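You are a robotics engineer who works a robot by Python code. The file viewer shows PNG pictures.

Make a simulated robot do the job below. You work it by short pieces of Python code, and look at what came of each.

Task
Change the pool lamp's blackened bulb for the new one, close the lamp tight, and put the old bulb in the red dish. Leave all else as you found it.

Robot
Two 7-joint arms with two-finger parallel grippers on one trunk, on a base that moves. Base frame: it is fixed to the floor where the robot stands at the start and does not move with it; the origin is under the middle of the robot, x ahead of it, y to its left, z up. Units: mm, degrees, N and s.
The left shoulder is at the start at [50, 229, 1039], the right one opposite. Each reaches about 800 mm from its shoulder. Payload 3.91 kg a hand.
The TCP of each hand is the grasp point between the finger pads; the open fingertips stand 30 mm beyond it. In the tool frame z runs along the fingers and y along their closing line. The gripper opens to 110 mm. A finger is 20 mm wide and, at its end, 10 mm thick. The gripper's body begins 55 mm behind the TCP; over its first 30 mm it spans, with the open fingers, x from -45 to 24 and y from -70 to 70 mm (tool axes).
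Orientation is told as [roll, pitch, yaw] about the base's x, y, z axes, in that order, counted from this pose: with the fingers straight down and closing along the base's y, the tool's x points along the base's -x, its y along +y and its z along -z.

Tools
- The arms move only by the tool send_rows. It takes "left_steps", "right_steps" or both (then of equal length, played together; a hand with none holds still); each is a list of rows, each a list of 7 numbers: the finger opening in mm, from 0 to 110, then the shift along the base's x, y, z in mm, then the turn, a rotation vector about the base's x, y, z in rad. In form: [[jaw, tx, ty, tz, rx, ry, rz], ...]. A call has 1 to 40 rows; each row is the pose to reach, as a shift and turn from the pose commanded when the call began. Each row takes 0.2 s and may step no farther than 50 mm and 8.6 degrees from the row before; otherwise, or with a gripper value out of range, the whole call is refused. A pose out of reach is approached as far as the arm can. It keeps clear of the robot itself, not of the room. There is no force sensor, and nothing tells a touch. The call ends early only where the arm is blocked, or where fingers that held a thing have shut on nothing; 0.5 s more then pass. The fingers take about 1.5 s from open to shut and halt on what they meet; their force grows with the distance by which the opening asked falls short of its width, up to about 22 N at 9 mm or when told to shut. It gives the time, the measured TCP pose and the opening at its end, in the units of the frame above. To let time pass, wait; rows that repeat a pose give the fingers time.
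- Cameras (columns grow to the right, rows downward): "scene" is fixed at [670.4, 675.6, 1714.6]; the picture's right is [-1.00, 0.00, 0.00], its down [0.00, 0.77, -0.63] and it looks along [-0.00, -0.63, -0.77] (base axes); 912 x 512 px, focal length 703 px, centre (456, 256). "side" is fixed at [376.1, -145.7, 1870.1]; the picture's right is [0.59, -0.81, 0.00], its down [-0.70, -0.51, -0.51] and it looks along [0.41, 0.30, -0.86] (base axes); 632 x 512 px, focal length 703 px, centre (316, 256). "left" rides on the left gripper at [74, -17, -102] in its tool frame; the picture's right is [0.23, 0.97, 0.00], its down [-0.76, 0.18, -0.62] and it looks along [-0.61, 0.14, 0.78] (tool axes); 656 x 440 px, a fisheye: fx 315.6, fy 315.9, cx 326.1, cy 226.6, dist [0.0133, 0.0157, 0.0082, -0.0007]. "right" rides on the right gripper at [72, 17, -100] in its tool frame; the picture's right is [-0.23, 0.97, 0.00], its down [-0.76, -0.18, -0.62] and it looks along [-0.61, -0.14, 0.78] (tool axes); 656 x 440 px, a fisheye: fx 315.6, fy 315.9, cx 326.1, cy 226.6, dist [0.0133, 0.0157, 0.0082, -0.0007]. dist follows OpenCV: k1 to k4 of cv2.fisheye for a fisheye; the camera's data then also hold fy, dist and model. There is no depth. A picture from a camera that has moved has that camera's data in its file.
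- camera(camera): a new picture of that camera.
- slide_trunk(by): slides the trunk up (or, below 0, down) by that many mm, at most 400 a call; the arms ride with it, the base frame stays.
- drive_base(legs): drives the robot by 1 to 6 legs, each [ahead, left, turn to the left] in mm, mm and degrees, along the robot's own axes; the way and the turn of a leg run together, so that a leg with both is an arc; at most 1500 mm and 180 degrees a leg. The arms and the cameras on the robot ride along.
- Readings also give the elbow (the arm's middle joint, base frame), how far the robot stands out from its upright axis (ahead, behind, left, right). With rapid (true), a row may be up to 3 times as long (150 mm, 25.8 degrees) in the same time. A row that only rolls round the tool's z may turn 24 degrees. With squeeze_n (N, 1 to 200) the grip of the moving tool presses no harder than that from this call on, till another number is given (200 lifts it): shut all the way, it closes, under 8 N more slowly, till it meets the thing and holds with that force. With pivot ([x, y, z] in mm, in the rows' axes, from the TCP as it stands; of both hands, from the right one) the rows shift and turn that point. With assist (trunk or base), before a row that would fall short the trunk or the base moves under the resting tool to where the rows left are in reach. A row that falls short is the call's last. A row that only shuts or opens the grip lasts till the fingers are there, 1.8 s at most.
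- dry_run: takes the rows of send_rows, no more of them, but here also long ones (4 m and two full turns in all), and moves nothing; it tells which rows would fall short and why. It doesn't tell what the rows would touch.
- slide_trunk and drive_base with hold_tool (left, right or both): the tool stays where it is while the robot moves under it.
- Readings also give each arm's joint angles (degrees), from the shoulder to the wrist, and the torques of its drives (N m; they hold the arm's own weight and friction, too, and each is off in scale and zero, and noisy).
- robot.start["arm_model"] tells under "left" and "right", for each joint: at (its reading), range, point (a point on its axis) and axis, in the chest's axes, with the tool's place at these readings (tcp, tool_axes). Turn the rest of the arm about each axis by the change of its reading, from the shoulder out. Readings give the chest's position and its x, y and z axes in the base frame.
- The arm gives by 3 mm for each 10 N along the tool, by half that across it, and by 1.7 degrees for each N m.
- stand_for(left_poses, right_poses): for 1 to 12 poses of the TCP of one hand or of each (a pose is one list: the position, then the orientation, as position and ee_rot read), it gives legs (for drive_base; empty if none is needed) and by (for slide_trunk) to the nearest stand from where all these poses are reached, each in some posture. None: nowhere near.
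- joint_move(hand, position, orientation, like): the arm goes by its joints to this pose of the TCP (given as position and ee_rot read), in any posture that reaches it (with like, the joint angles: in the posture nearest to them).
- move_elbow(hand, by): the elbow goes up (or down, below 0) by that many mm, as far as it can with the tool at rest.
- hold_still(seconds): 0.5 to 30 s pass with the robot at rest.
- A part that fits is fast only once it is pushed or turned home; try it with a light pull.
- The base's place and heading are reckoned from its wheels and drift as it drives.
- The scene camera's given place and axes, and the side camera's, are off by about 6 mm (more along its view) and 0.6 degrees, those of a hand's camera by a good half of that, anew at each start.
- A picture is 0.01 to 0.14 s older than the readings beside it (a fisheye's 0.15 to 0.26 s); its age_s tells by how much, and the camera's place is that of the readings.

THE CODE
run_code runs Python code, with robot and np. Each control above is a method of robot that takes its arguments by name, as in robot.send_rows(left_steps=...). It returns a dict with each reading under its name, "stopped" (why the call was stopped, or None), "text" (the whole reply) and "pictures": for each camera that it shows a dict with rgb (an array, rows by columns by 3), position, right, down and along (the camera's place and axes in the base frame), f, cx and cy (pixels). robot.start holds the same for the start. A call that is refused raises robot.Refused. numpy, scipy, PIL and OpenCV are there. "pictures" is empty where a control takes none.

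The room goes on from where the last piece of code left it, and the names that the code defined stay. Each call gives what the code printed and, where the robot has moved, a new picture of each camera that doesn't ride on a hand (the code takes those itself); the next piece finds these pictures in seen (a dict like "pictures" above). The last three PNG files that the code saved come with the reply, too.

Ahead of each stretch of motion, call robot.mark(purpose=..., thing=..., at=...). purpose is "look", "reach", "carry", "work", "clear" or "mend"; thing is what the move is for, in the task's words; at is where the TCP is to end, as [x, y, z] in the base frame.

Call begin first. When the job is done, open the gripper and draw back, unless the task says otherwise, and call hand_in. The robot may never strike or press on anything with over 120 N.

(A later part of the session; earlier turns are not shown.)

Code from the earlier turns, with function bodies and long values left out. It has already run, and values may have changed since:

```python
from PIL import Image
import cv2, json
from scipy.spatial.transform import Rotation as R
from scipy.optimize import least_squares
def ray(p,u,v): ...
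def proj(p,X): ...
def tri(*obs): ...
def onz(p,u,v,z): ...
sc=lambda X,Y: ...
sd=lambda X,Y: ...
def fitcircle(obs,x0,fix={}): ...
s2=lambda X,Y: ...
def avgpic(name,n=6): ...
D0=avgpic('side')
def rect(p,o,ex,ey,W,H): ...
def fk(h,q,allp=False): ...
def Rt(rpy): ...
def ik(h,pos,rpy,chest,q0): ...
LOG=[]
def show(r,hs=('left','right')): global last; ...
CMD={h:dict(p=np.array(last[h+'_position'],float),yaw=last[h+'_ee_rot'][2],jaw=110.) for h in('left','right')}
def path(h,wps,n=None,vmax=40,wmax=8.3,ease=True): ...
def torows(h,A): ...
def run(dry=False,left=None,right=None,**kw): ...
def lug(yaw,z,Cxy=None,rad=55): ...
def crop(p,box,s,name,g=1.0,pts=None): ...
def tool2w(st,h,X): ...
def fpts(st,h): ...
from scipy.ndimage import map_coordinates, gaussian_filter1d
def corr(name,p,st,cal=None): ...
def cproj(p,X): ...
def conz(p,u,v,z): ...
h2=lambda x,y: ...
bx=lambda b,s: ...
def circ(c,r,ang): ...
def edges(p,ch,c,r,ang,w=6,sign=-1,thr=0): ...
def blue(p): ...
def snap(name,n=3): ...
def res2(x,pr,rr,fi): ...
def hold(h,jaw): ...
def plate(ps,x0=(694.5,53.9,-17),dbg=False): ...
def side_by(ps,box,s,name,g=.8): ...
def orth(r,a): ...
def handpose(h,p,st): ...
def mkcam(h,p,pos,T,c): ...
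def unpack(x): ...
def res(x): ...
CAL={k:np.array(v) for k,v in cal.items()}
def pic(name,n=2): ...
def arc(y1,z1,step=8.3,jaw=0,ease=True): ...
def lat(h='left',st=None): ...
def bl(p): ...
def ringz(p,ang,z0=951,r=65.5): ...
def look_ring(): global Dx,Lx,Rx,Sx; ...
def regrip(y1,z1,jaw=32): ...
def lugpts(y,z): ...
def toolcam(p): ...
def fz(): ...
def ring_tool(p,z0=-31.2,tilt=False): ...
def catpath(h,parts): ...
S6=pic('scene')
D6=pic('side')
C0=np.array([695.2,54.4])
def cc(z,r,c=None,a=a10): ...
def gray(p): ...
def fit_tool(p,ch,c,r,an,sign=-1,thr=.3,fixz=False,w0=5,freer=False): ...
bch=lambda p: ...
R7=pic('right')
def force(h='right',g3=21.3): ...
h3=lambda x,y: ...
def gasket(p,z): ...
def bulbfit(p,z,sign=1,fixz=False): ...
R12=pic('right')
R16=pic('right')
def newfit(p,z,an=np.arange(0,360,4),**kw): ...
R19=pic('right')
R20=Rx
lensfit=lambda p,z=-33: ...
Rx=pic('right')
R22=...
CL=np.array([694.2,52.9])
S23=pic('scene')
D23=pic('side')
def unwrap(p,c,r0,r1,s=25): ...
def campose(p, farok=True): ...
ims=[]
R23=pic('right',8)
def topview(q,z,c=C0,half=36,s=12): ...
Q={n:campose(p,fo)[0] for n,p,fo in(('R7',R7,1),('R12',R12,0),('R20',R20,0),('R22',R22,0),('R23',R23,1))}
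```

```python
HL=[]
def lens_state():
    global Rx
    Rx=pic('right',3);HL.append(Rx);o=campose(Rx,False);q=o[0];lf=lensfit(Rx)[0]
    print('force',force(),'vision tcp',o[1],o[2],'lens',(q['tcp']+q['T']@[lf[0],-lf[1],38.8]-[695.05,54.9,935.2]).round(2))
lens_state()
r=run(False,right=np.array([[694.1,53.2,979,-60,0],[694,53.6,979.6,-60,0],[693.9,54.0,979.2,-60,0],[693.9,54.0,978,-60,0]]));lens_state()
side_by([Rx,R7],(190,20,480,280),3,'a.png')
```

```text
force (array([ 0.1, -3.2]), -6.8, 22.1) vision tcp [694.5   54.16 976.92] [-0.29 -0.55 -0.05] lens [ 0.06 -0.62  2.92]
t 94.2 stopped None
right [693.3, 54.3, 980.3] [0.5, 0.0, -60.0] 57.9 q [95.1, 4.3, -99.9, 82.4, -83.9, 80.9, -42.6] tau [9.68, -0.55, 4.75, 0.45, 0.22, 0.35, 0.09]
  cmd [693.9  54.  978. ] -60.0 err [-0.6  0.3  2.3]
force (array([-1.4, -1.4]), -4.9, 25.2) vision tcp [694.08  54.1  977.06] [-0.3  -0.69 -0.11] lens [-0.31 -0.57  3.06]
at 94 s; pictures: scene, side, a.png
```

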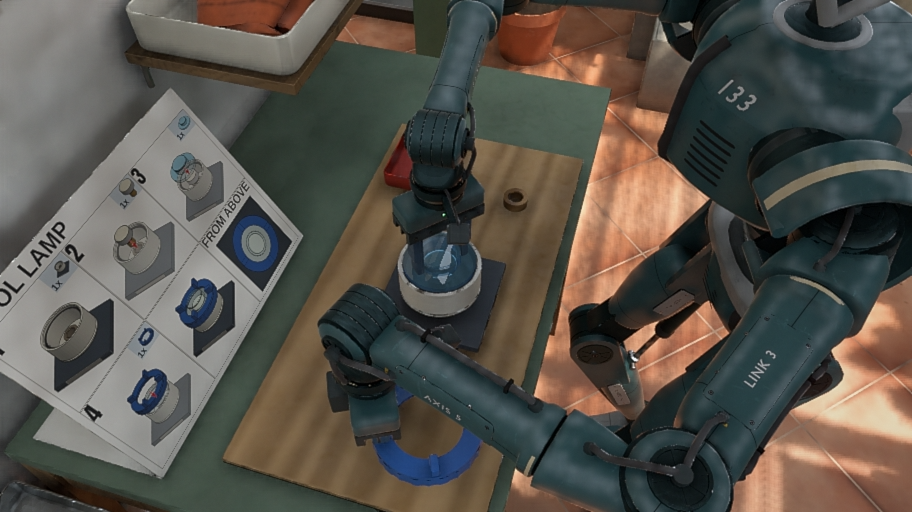

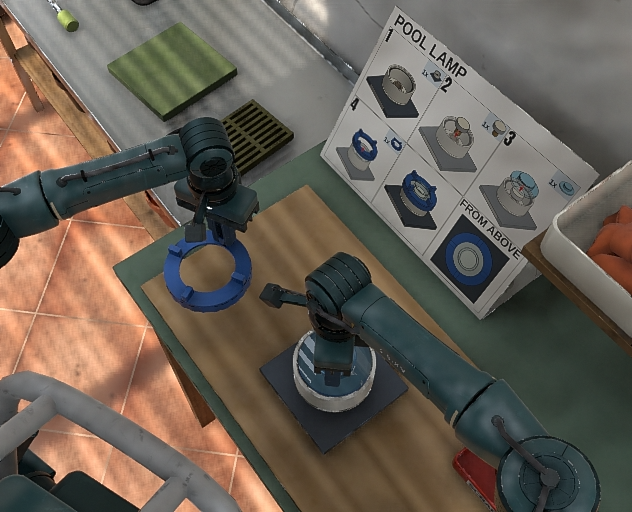

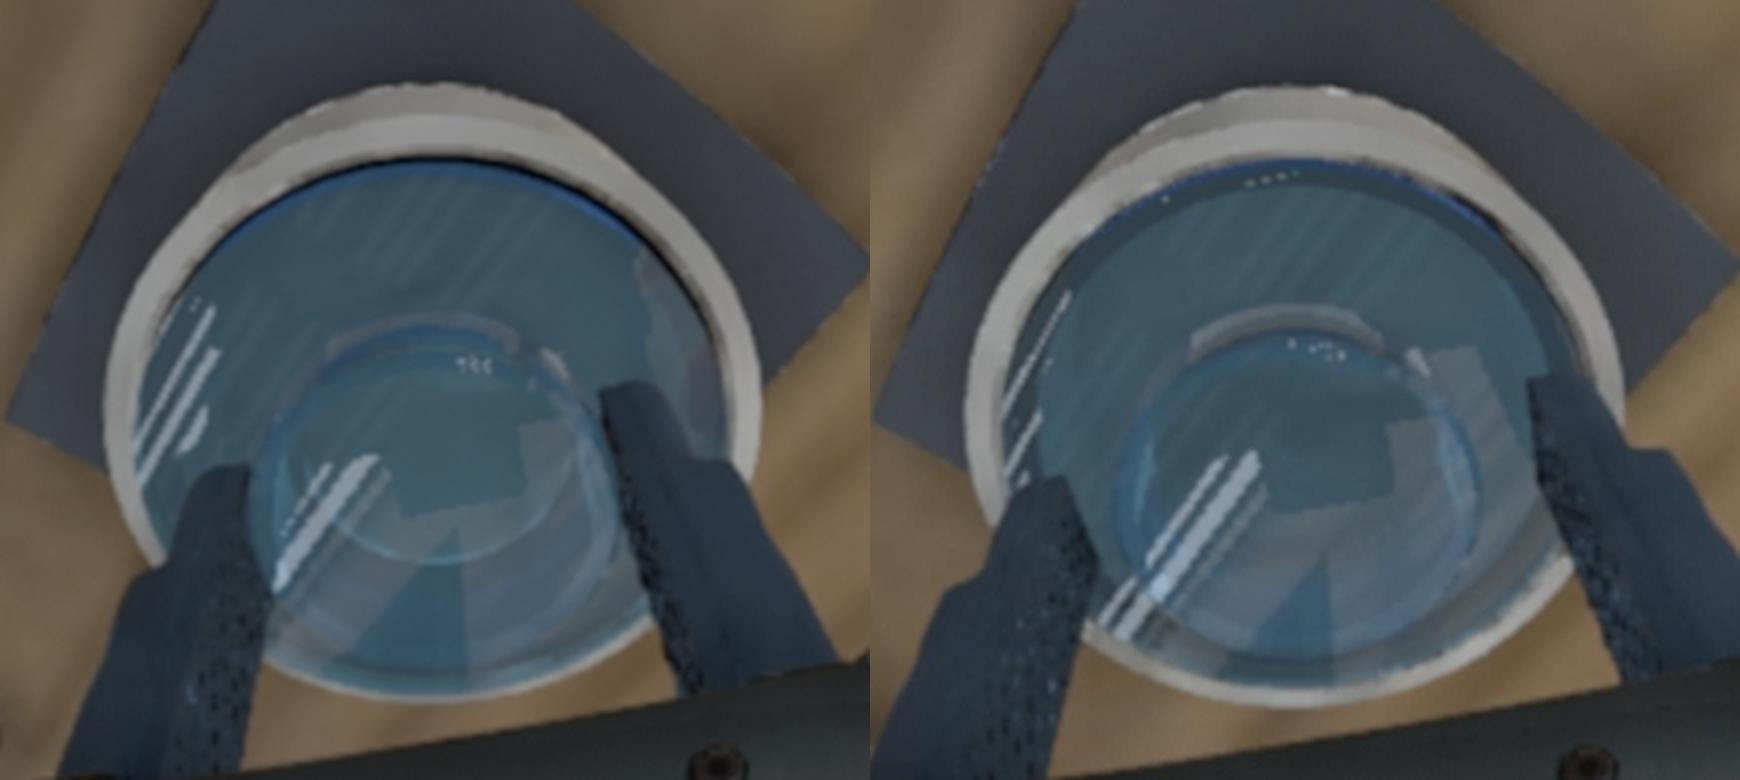

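```python
r=run(False,right=np.array([[694.3,54.5,980.5,-60,0],[694.7,55.1,982.5,-60,0]]));lens_state()
side_by([Rx,R7],(190,20,480,280),3,'a.png')
print([(l['time'],l['chest position']) for l in LOG[-6:]])
```

```text
t 94.8 stopped None
right [694.8, 56.1, 981.3] [-0.1, 0.0, -59.8] 57.9 q [95.2, 3.9, -99.7, 81.7, -83.5, 81.6, -43.0] tau [12.26, 0.01, 6.79, -0.33, 0.06, 0.07, 0.05]
  cmd [694.7  55.1 982.5] -60.0 err [ 0.1  1.  -1.2]
force (array([-0.3, -0.3]), 0.9, 31.1) vision tcp [694.35  55.13 976.99] [-0.58 -0.45 -0.07] lens [-0.21  0.02  3.  ]
[(88.1, [248.0, -0.5, 1191.5]), (90.6, [248.6, -0.5, 1188.4]), (91.9, [247.1, 0.6, 1188.4]), (93.2, [247.3, 0.7, 1188.4]), (94.2, [247.9, -0.5, 1188.4]), (94.8, [248.0, -0.5, 1188.3])]
at 95 s; pictures: scene, side, a.png
```

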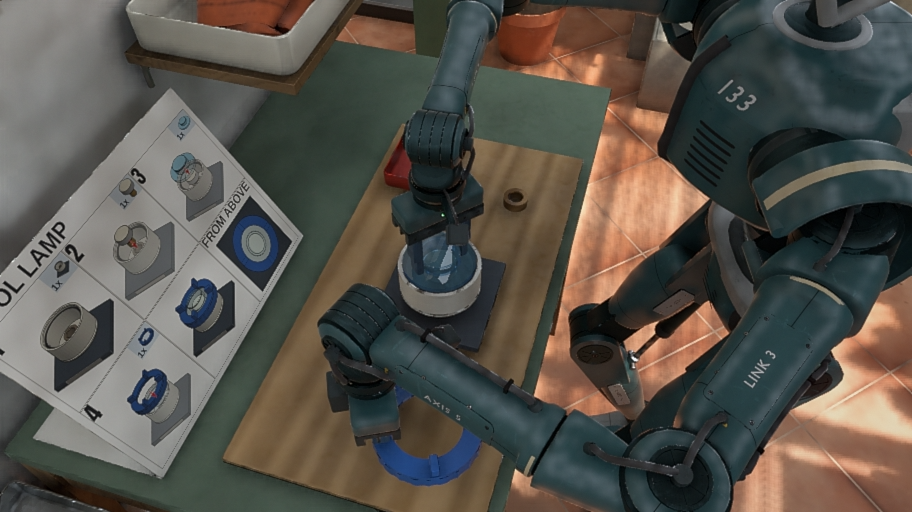

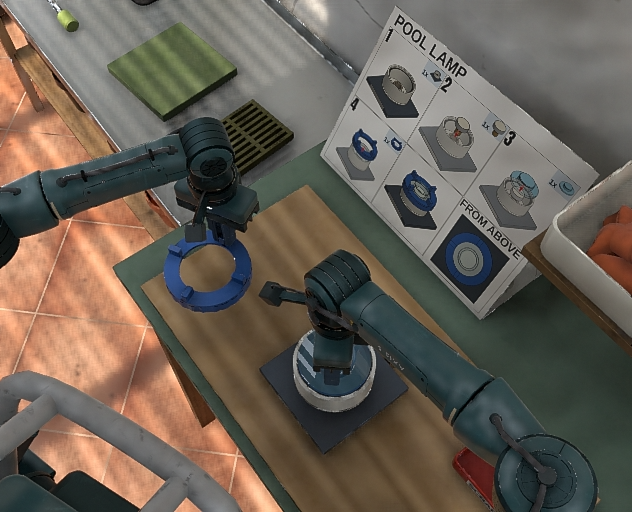

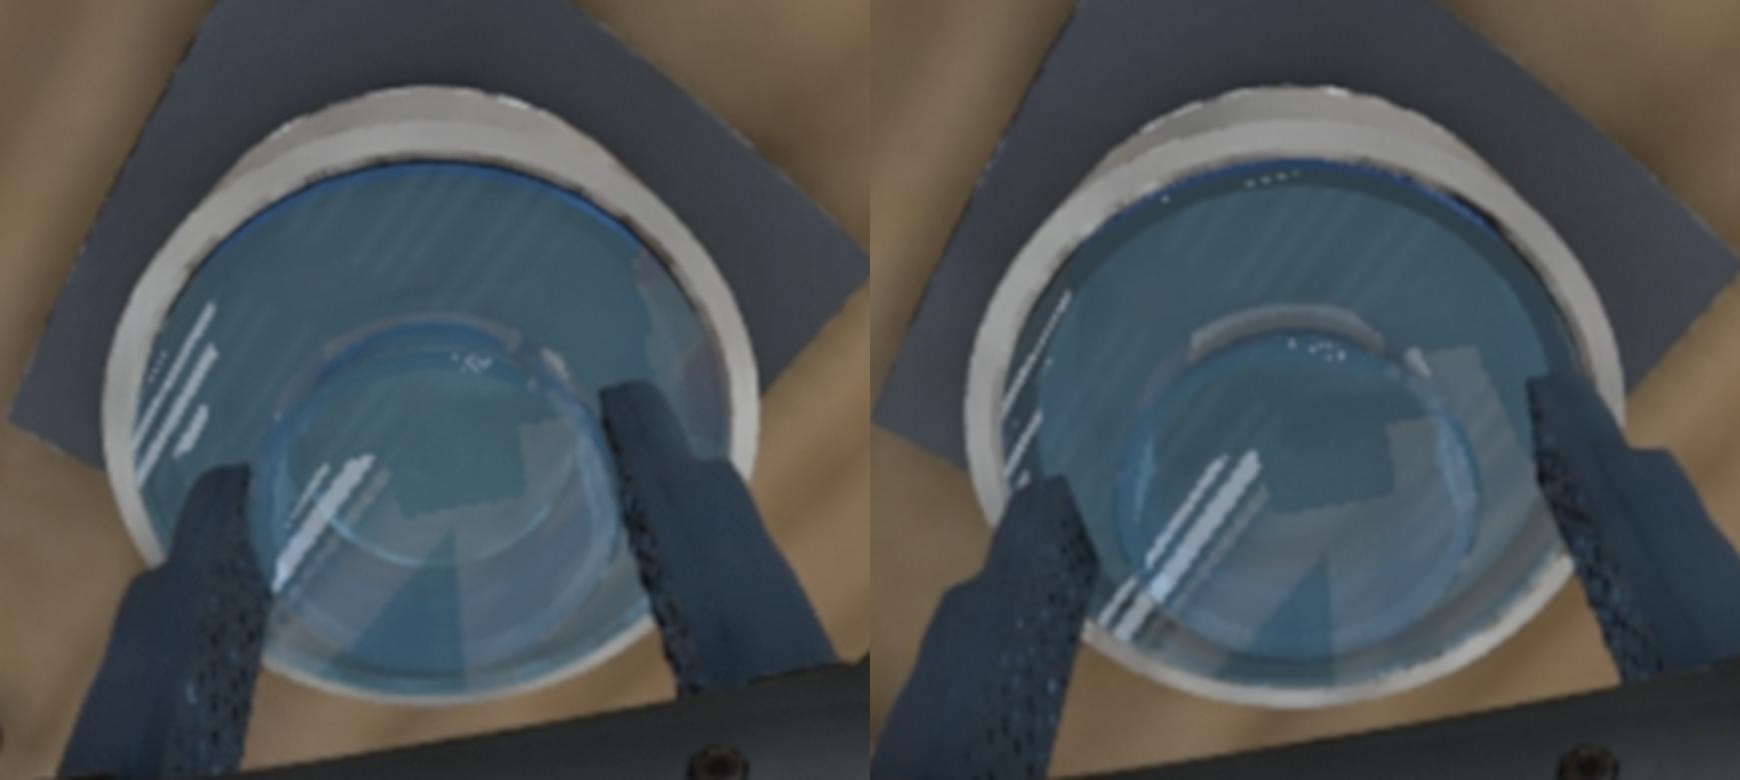

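```python
CL=np.array([694.6,54.8])
r=run(False,right=np.array([[*CL,z,-60,0] for z in(981,979.5,978)]));lens_state()
side_by([Rx,R7],(190,20,480,280),3,'a.png');side_by([pic('scene'),S6],(390,220,490,320),8,'b.png');side_by([pic('side'),D6],(285,315,385,415),8,'c.png')
```

```text
t 95.8 stopped None
right [693.6, 55.8, 977.1] [0.0, 0.1, -59.8] 57.9 q [94.8, 3.9, -100.0, 81.6, -83.8, 81.1, -43.1] tau [11.89, -0.25, 6.96, -0.49, -0.02, 0.04, 0.06]
  cmd [694.6  54.8 978. ] -60.0 err [-1.   1.  -0.9]
force (array([ 0. , -0.2]), 1.4, 29.9) vision tcp [695.12  55.16 975.46] [-0.55 -0.46 -0.07] lens [0.47 0.04 1.46]
at 96 s; pictures: scene, side, a.png, b.png, c.png
```

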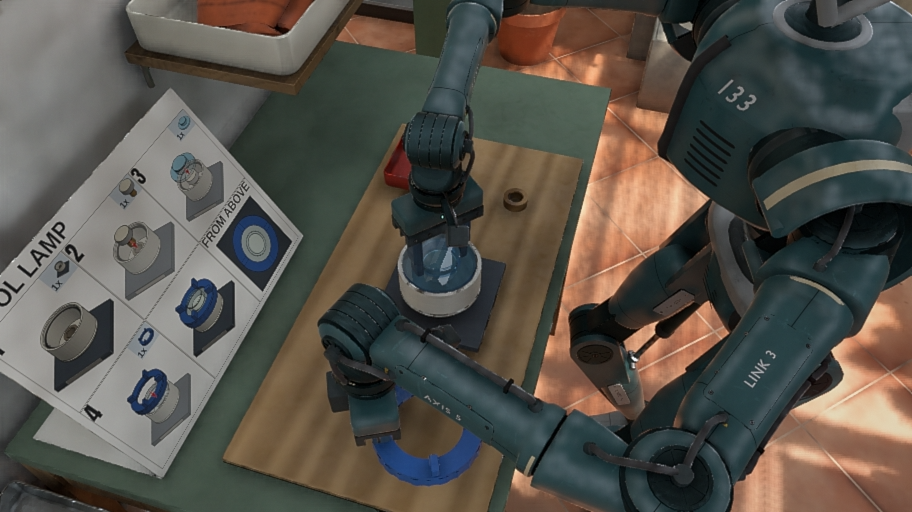

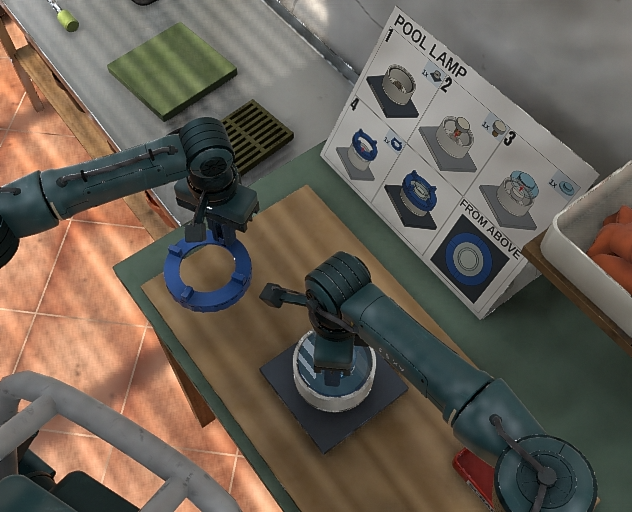

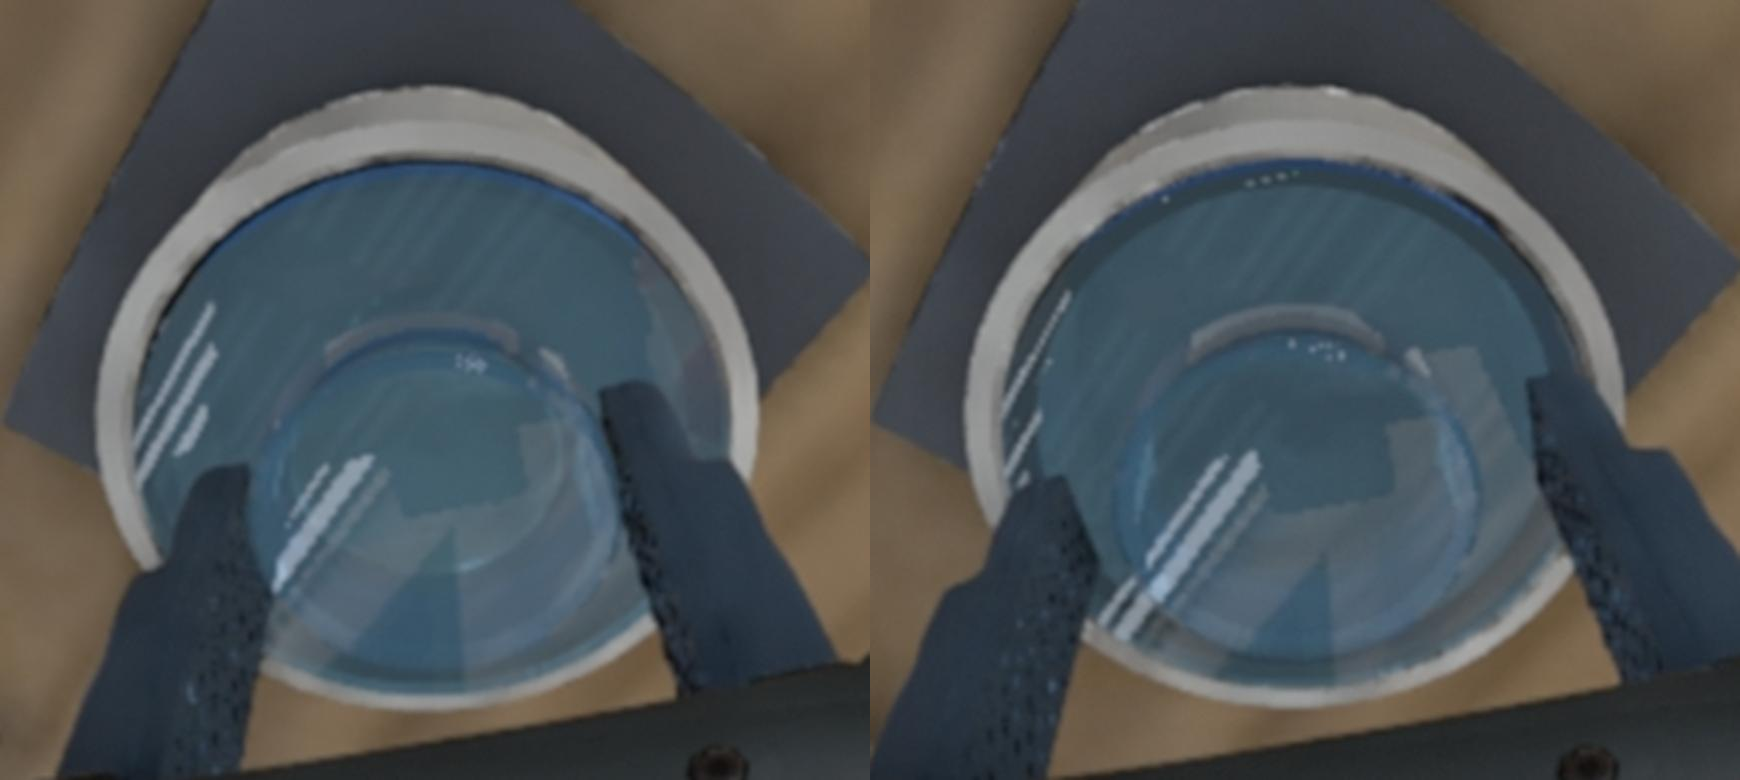

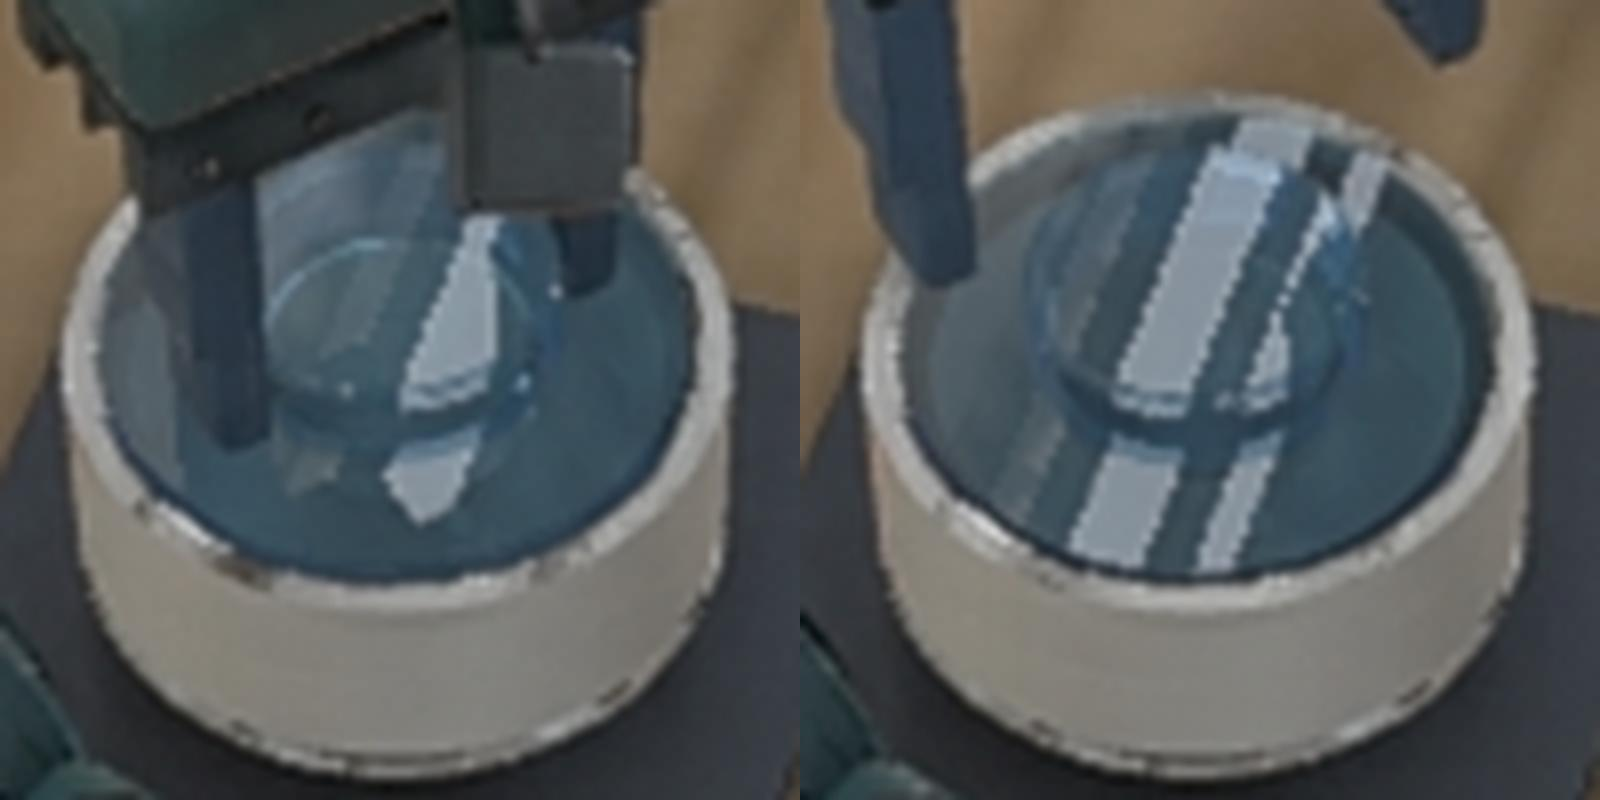

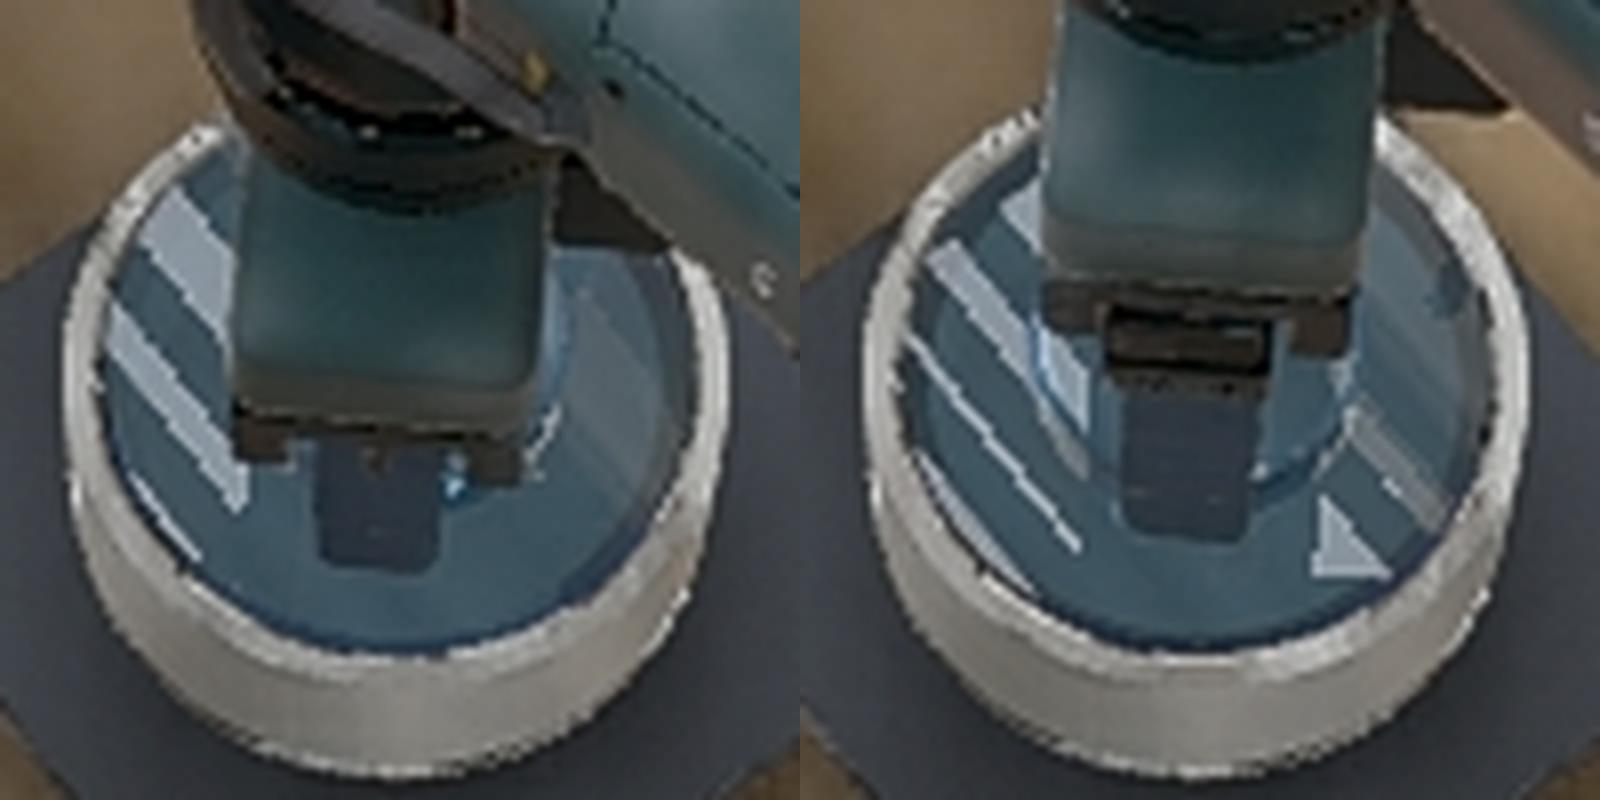

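```python
CL=np.array([694.4,54.7])
robot.mark(purpose='carry',thing="pool lamp's lens",at=[*CL,976])
r=run(False,right=np.array([[*CL,z,-60,0] for z in(976.8,975.6)]));lens_state()
r=run(False,right=np.array([[*CL,976.6,-60,0],[*CL,976.6,-60,74]]));lens_state();print(lensfit(Rx))
side_by([Rx,R7],(190,20,480,280),3,'a.png');side_by([pic('scene'),S6],(390,220,490,320),8,'b.png');side_by([pic('side'),D6],(285,315,385,415),8,'c.png')
Lx=pic('left');print(ring_tool(Lx))
```

```text
t 96.2 stopped None
right [693.5, 56.1, 976.7] [0.0, -0.1, -59.8] 57.9 q [94.8, 3.8, -100.1, 81.6, -83.9, 81.1, -43.1] tau [11.36, -0.24, 5.96, -0.43, -0.06, -0.03, 0.12]
  cmd [694.4  54.7 975.6] -60.0 err [-0.9  1.4  1.1]
force (array([0.3, 0.1]), -2.0, 28.4) vision tcp [695.18  55.13 974.29] [-0.62 -0.46 -0.08] lens [0.44 0.03 0.29]
t 96.9 stopped None
right [696.7, 55.6, 975.8] [-0.1, -0.1, -59.8] 73.6 q [94.7, 3.7, -100.1, 81.2, -83.9, 81.2, -43.3] tau [10.78, 0.06, 6.01, 0.87, 0.19, 0.01, -0.01]
  cmd [694.4  54.7 976.6] -60.0 err [ 2.3  0.9 -0.8]
force (array([-0.9,  0.2]), -1.9, 27.6) vision tcp [696.35  55.65 973.33] [-0.97 -0.64 -0.12] lens [ 0.35  0.01 -0.68]
(array([  0.62,   1.24, -30.03]), 51.0, 35, 0.09)
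(array([ 54.71,   0.05, -32.03]), array([-0.4,  0.3]), 0.01)
at 97 s; pictures: scene, side, a.png, b.png, c.png
```

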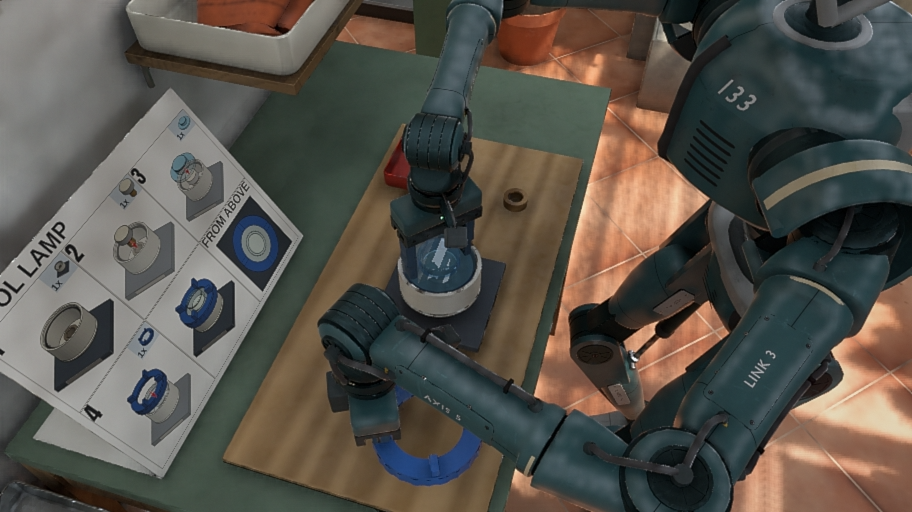

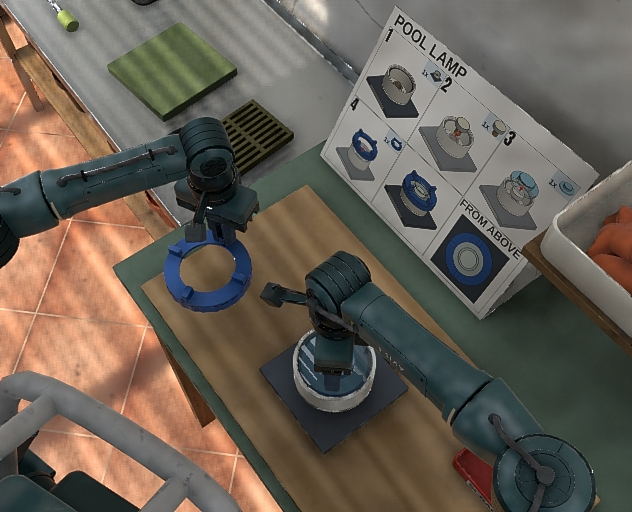

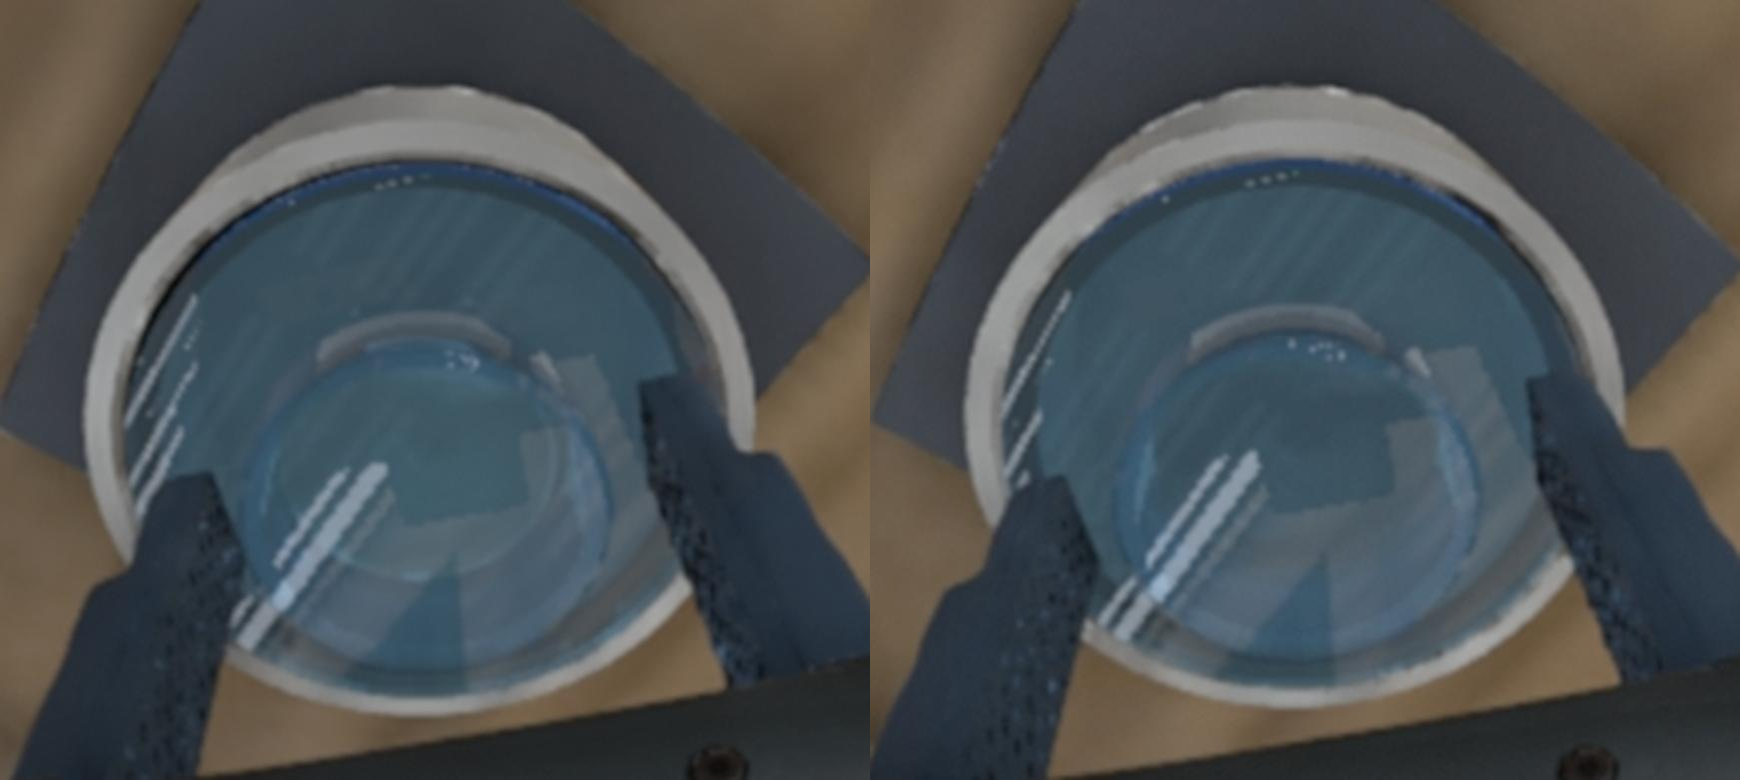

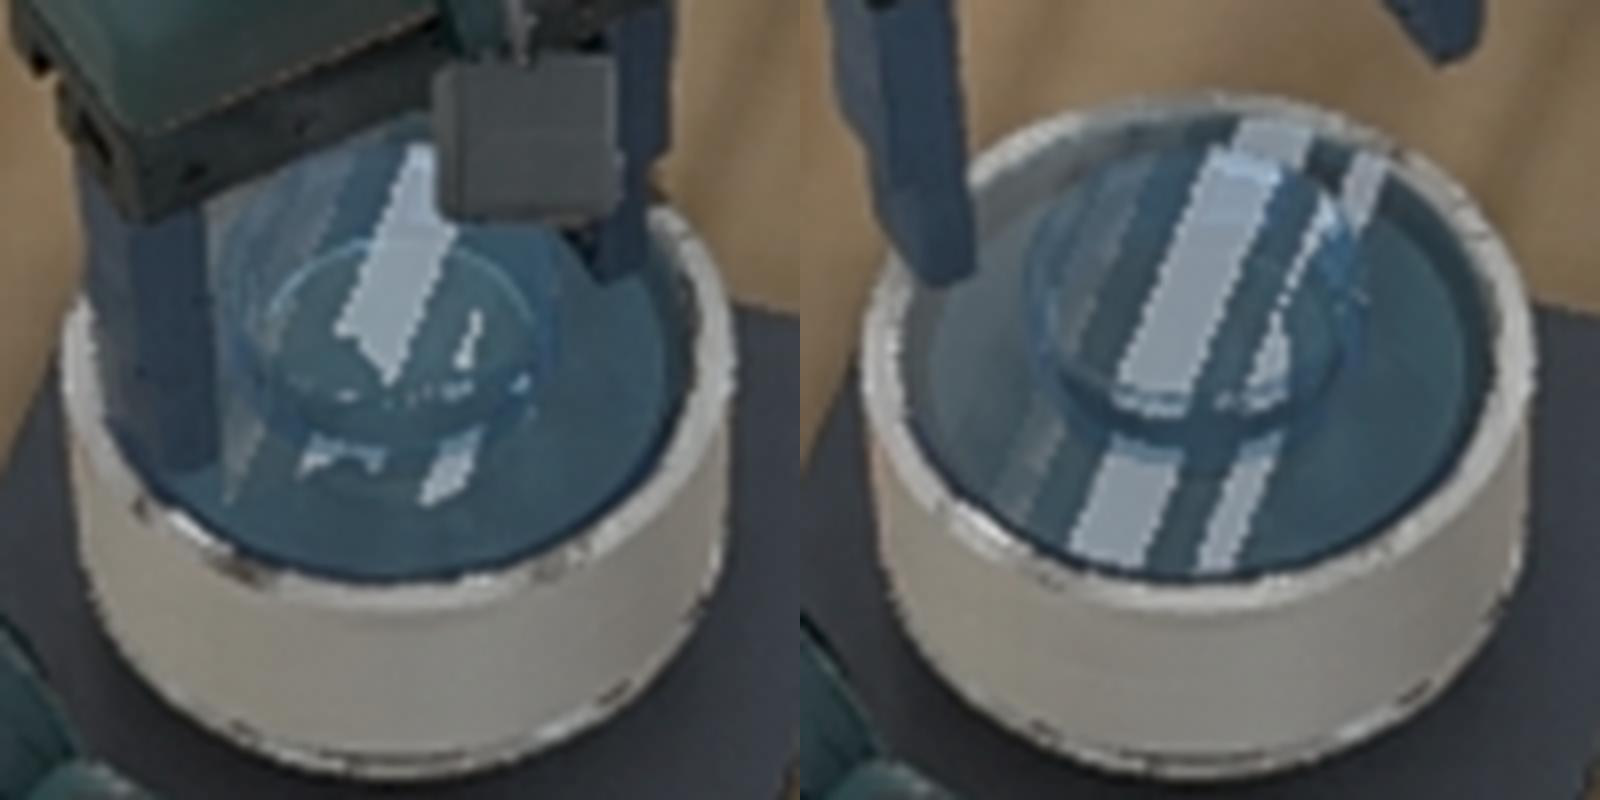

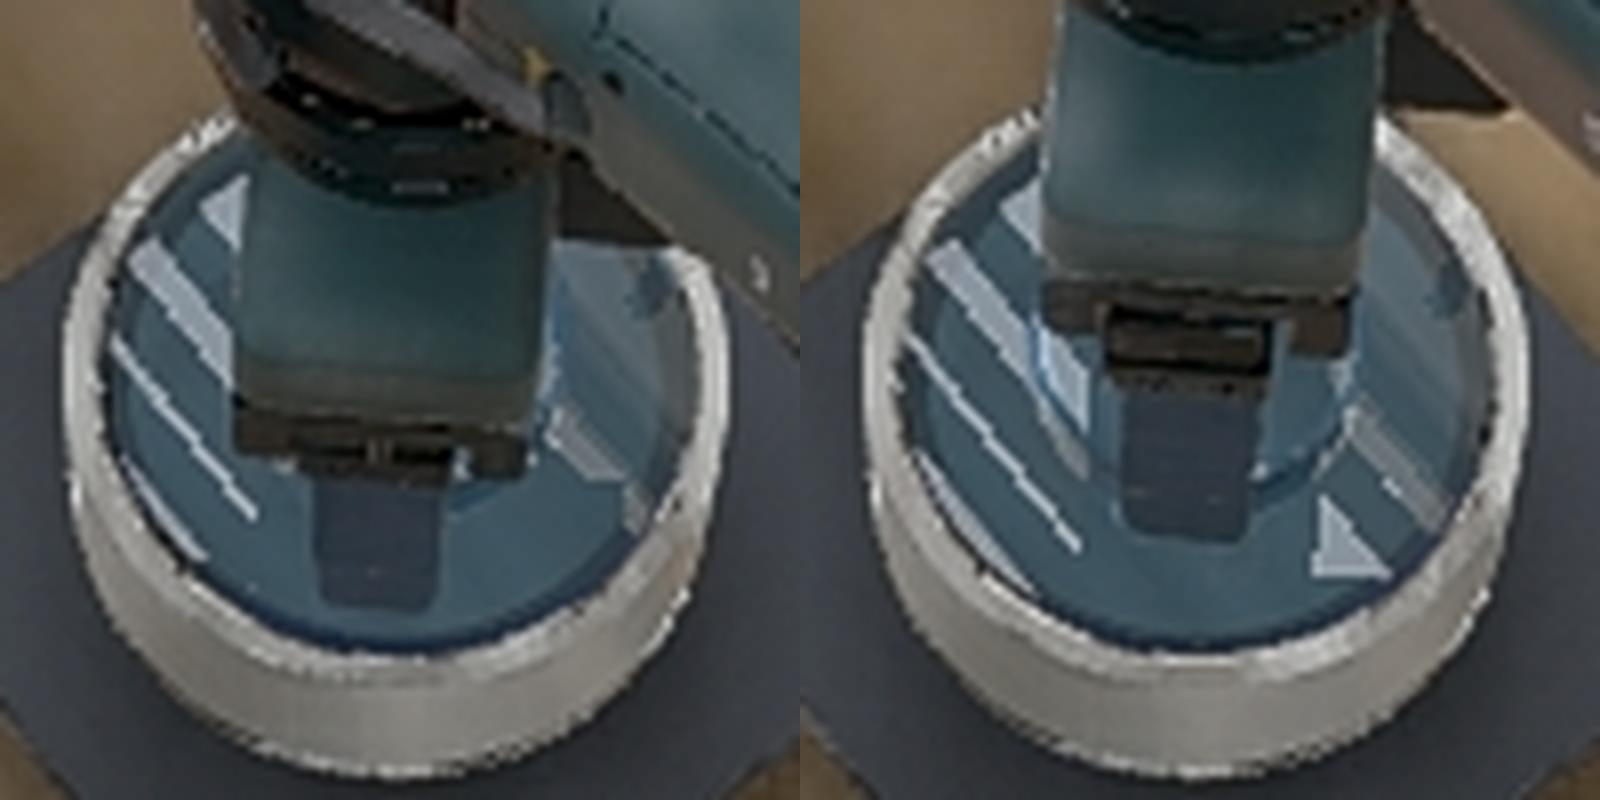

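```python
TP=np.array([748.,65.5])
B=np.array([[*CL,z,-60,74] for z in(983,996,1015)]);sv=dict(CMD['right']);CMD['right']=dict(p=B[-1][:3],yaw=-60,jaw=74)
B=np.vstack([B,path('right',[([680,15,1050],-52,76),([600,-215,1100],0,90)],n=10)]);CMD['right']=sv
A=path('left',[([757,265,1020],10,0),([752,160,1042],10,0),([749,80,1038],10,0),([*TP,1020],10,0)],n=13)
A=np.vstack([A,[*TP,1014,10,0],[*TP,1012,10,0]]);B=np.vstack([B,B[-1],B[-1]])
print(np.c_[A[:,:3],B[:,:4],np.linalg.norm(A[:,:2]-B[:,:2],axis=1)].round());run(True,A,B)
```

```text
[[ 759.  302.  986.  694.   55.  983.  -60.  256.]
 [ 758.  286. 1005.  694.   55.  996.  -60.  240.]
 [ 757.  269. 1018.  694.   55. 1015.  -60.  223.]
 [ 756.  249. 1026.  690.   41. 1029.  -57.  218.]
 [ 755.  227. 1033.  680.   16. 1050.  -52.  224.]
 [ 754.  203. 1038.  670.  -12. 1061.  -46.  231.]
 [ 753.  179. 1041.  660.  -41. 1072.  -40.  239.]
 [ 752.  156. 1042.  650.  -71. 1081.  -33.  249.]
 [ 751.  131. 1042.  639. -102. 1088.  -26.  259.]
 [ 750.  106. 1041.  627. -135. 1094.  -19.  271.]
 [ 749.   85. 1039.  615. -170. 1098.  -11.  287.]
 [ 748.   72. 1030.  606. -198. 1100.   -4.  305.]
 [ 748.   66. 1020.  600. -215. 1100.   -0.  317.]
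 [ 748.   66. 1014.  600. -215. 1100.   -0.  317.]
 [ 748.   66. 1012.  600. -215. 1100.   -0.  317.]]
every row is in reach
at 97 s; pictures: scene, side
```

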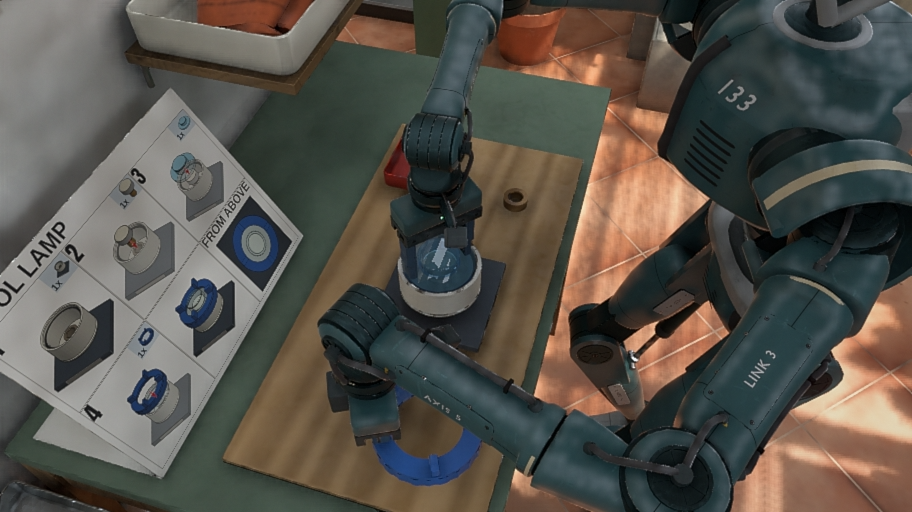

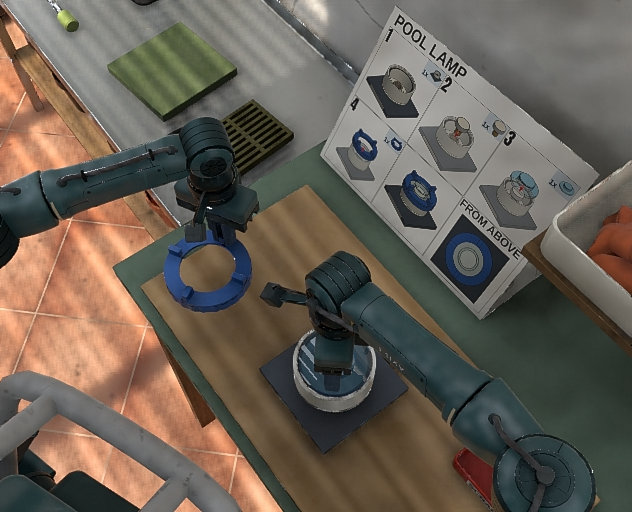

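```python
A=np.vstack([hold('left',0),hold('left',0),A[:-2],[*TP,1011,10,0],[*TP,1006,10,0],[*TP,1004.5,10,0]]);B=np.vstack([B]+[B[-1]]*3)
robot.mark(purpose='carry',thing="pool lamp's ring",at=[*TP,990])
r=run(False,A,B);lat();print(fz())
Lx=pic('left');Rx=pic('right');Sx=pic('scene');Dx=pic('side');R30=Rx
rt=ring_tool(Lx);print(Lx['tcp'],rt,'ring centre',Lx['tcp']+Lx['T']@(rt[0]*[1,-1,-1]))
crop(Lx,(160,0,540,240),4,'a.png',.8,np.vstack([cc(957,29.5,[695.6,54.5]),cc(939,24,[695.6,54.5]),cc(936,47.3,[695.4,54.5])]));crop(Rx,(460,40,656,240),4,'b.png',.7);side_by([Dx,D0],(275,300,395,420),7,'c.png')
```

```text
t 100.8 stopped None
left [746.9, 65.3, 1004.2] [-0.1, 0.1, 10.0] 9.2 q [83.0, 20.4, -79.2, 84.1, 82.6, -97.5, 72.5] tau [13.83, 0.07, 6.96, 0.6, 0.02, -0.04, -0.02]
right [600.3, -214.2, 1099.5] [0.0, 0.1, -0.1] 89.6 q [105.7, 58.4, -86.9, 124.8, -73.6, 98.6, -112.0] tau [7.81, -2.23, 5.72, -1.1, 0.0, 0.03, 0.07]
  cmd [ 748.    65.5 1004.5] 10.0 err [-1.1 -0.2 -0.3]
  cmd [ 600. -215. 1100.] -0.0 err [ 0.3  0.8 -0.5]
  push xy [-0.2  0.1] radial -0.1 ccw 0.1 J7 -0.02 rest [13.87  0.04  6.99  0.58] Jz [ 0.45 -0.02  0.31  0.04]
0.2
[ 747.89   64.65 1003.86] (array([ 54.7 ,   0.05, -32.04]), array([-0.5,  0.3]), 0.02) ring centre [694.03  54.99 971.85]
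at 101 s; pictures: scene, side, a.png, b.png, c.png
```

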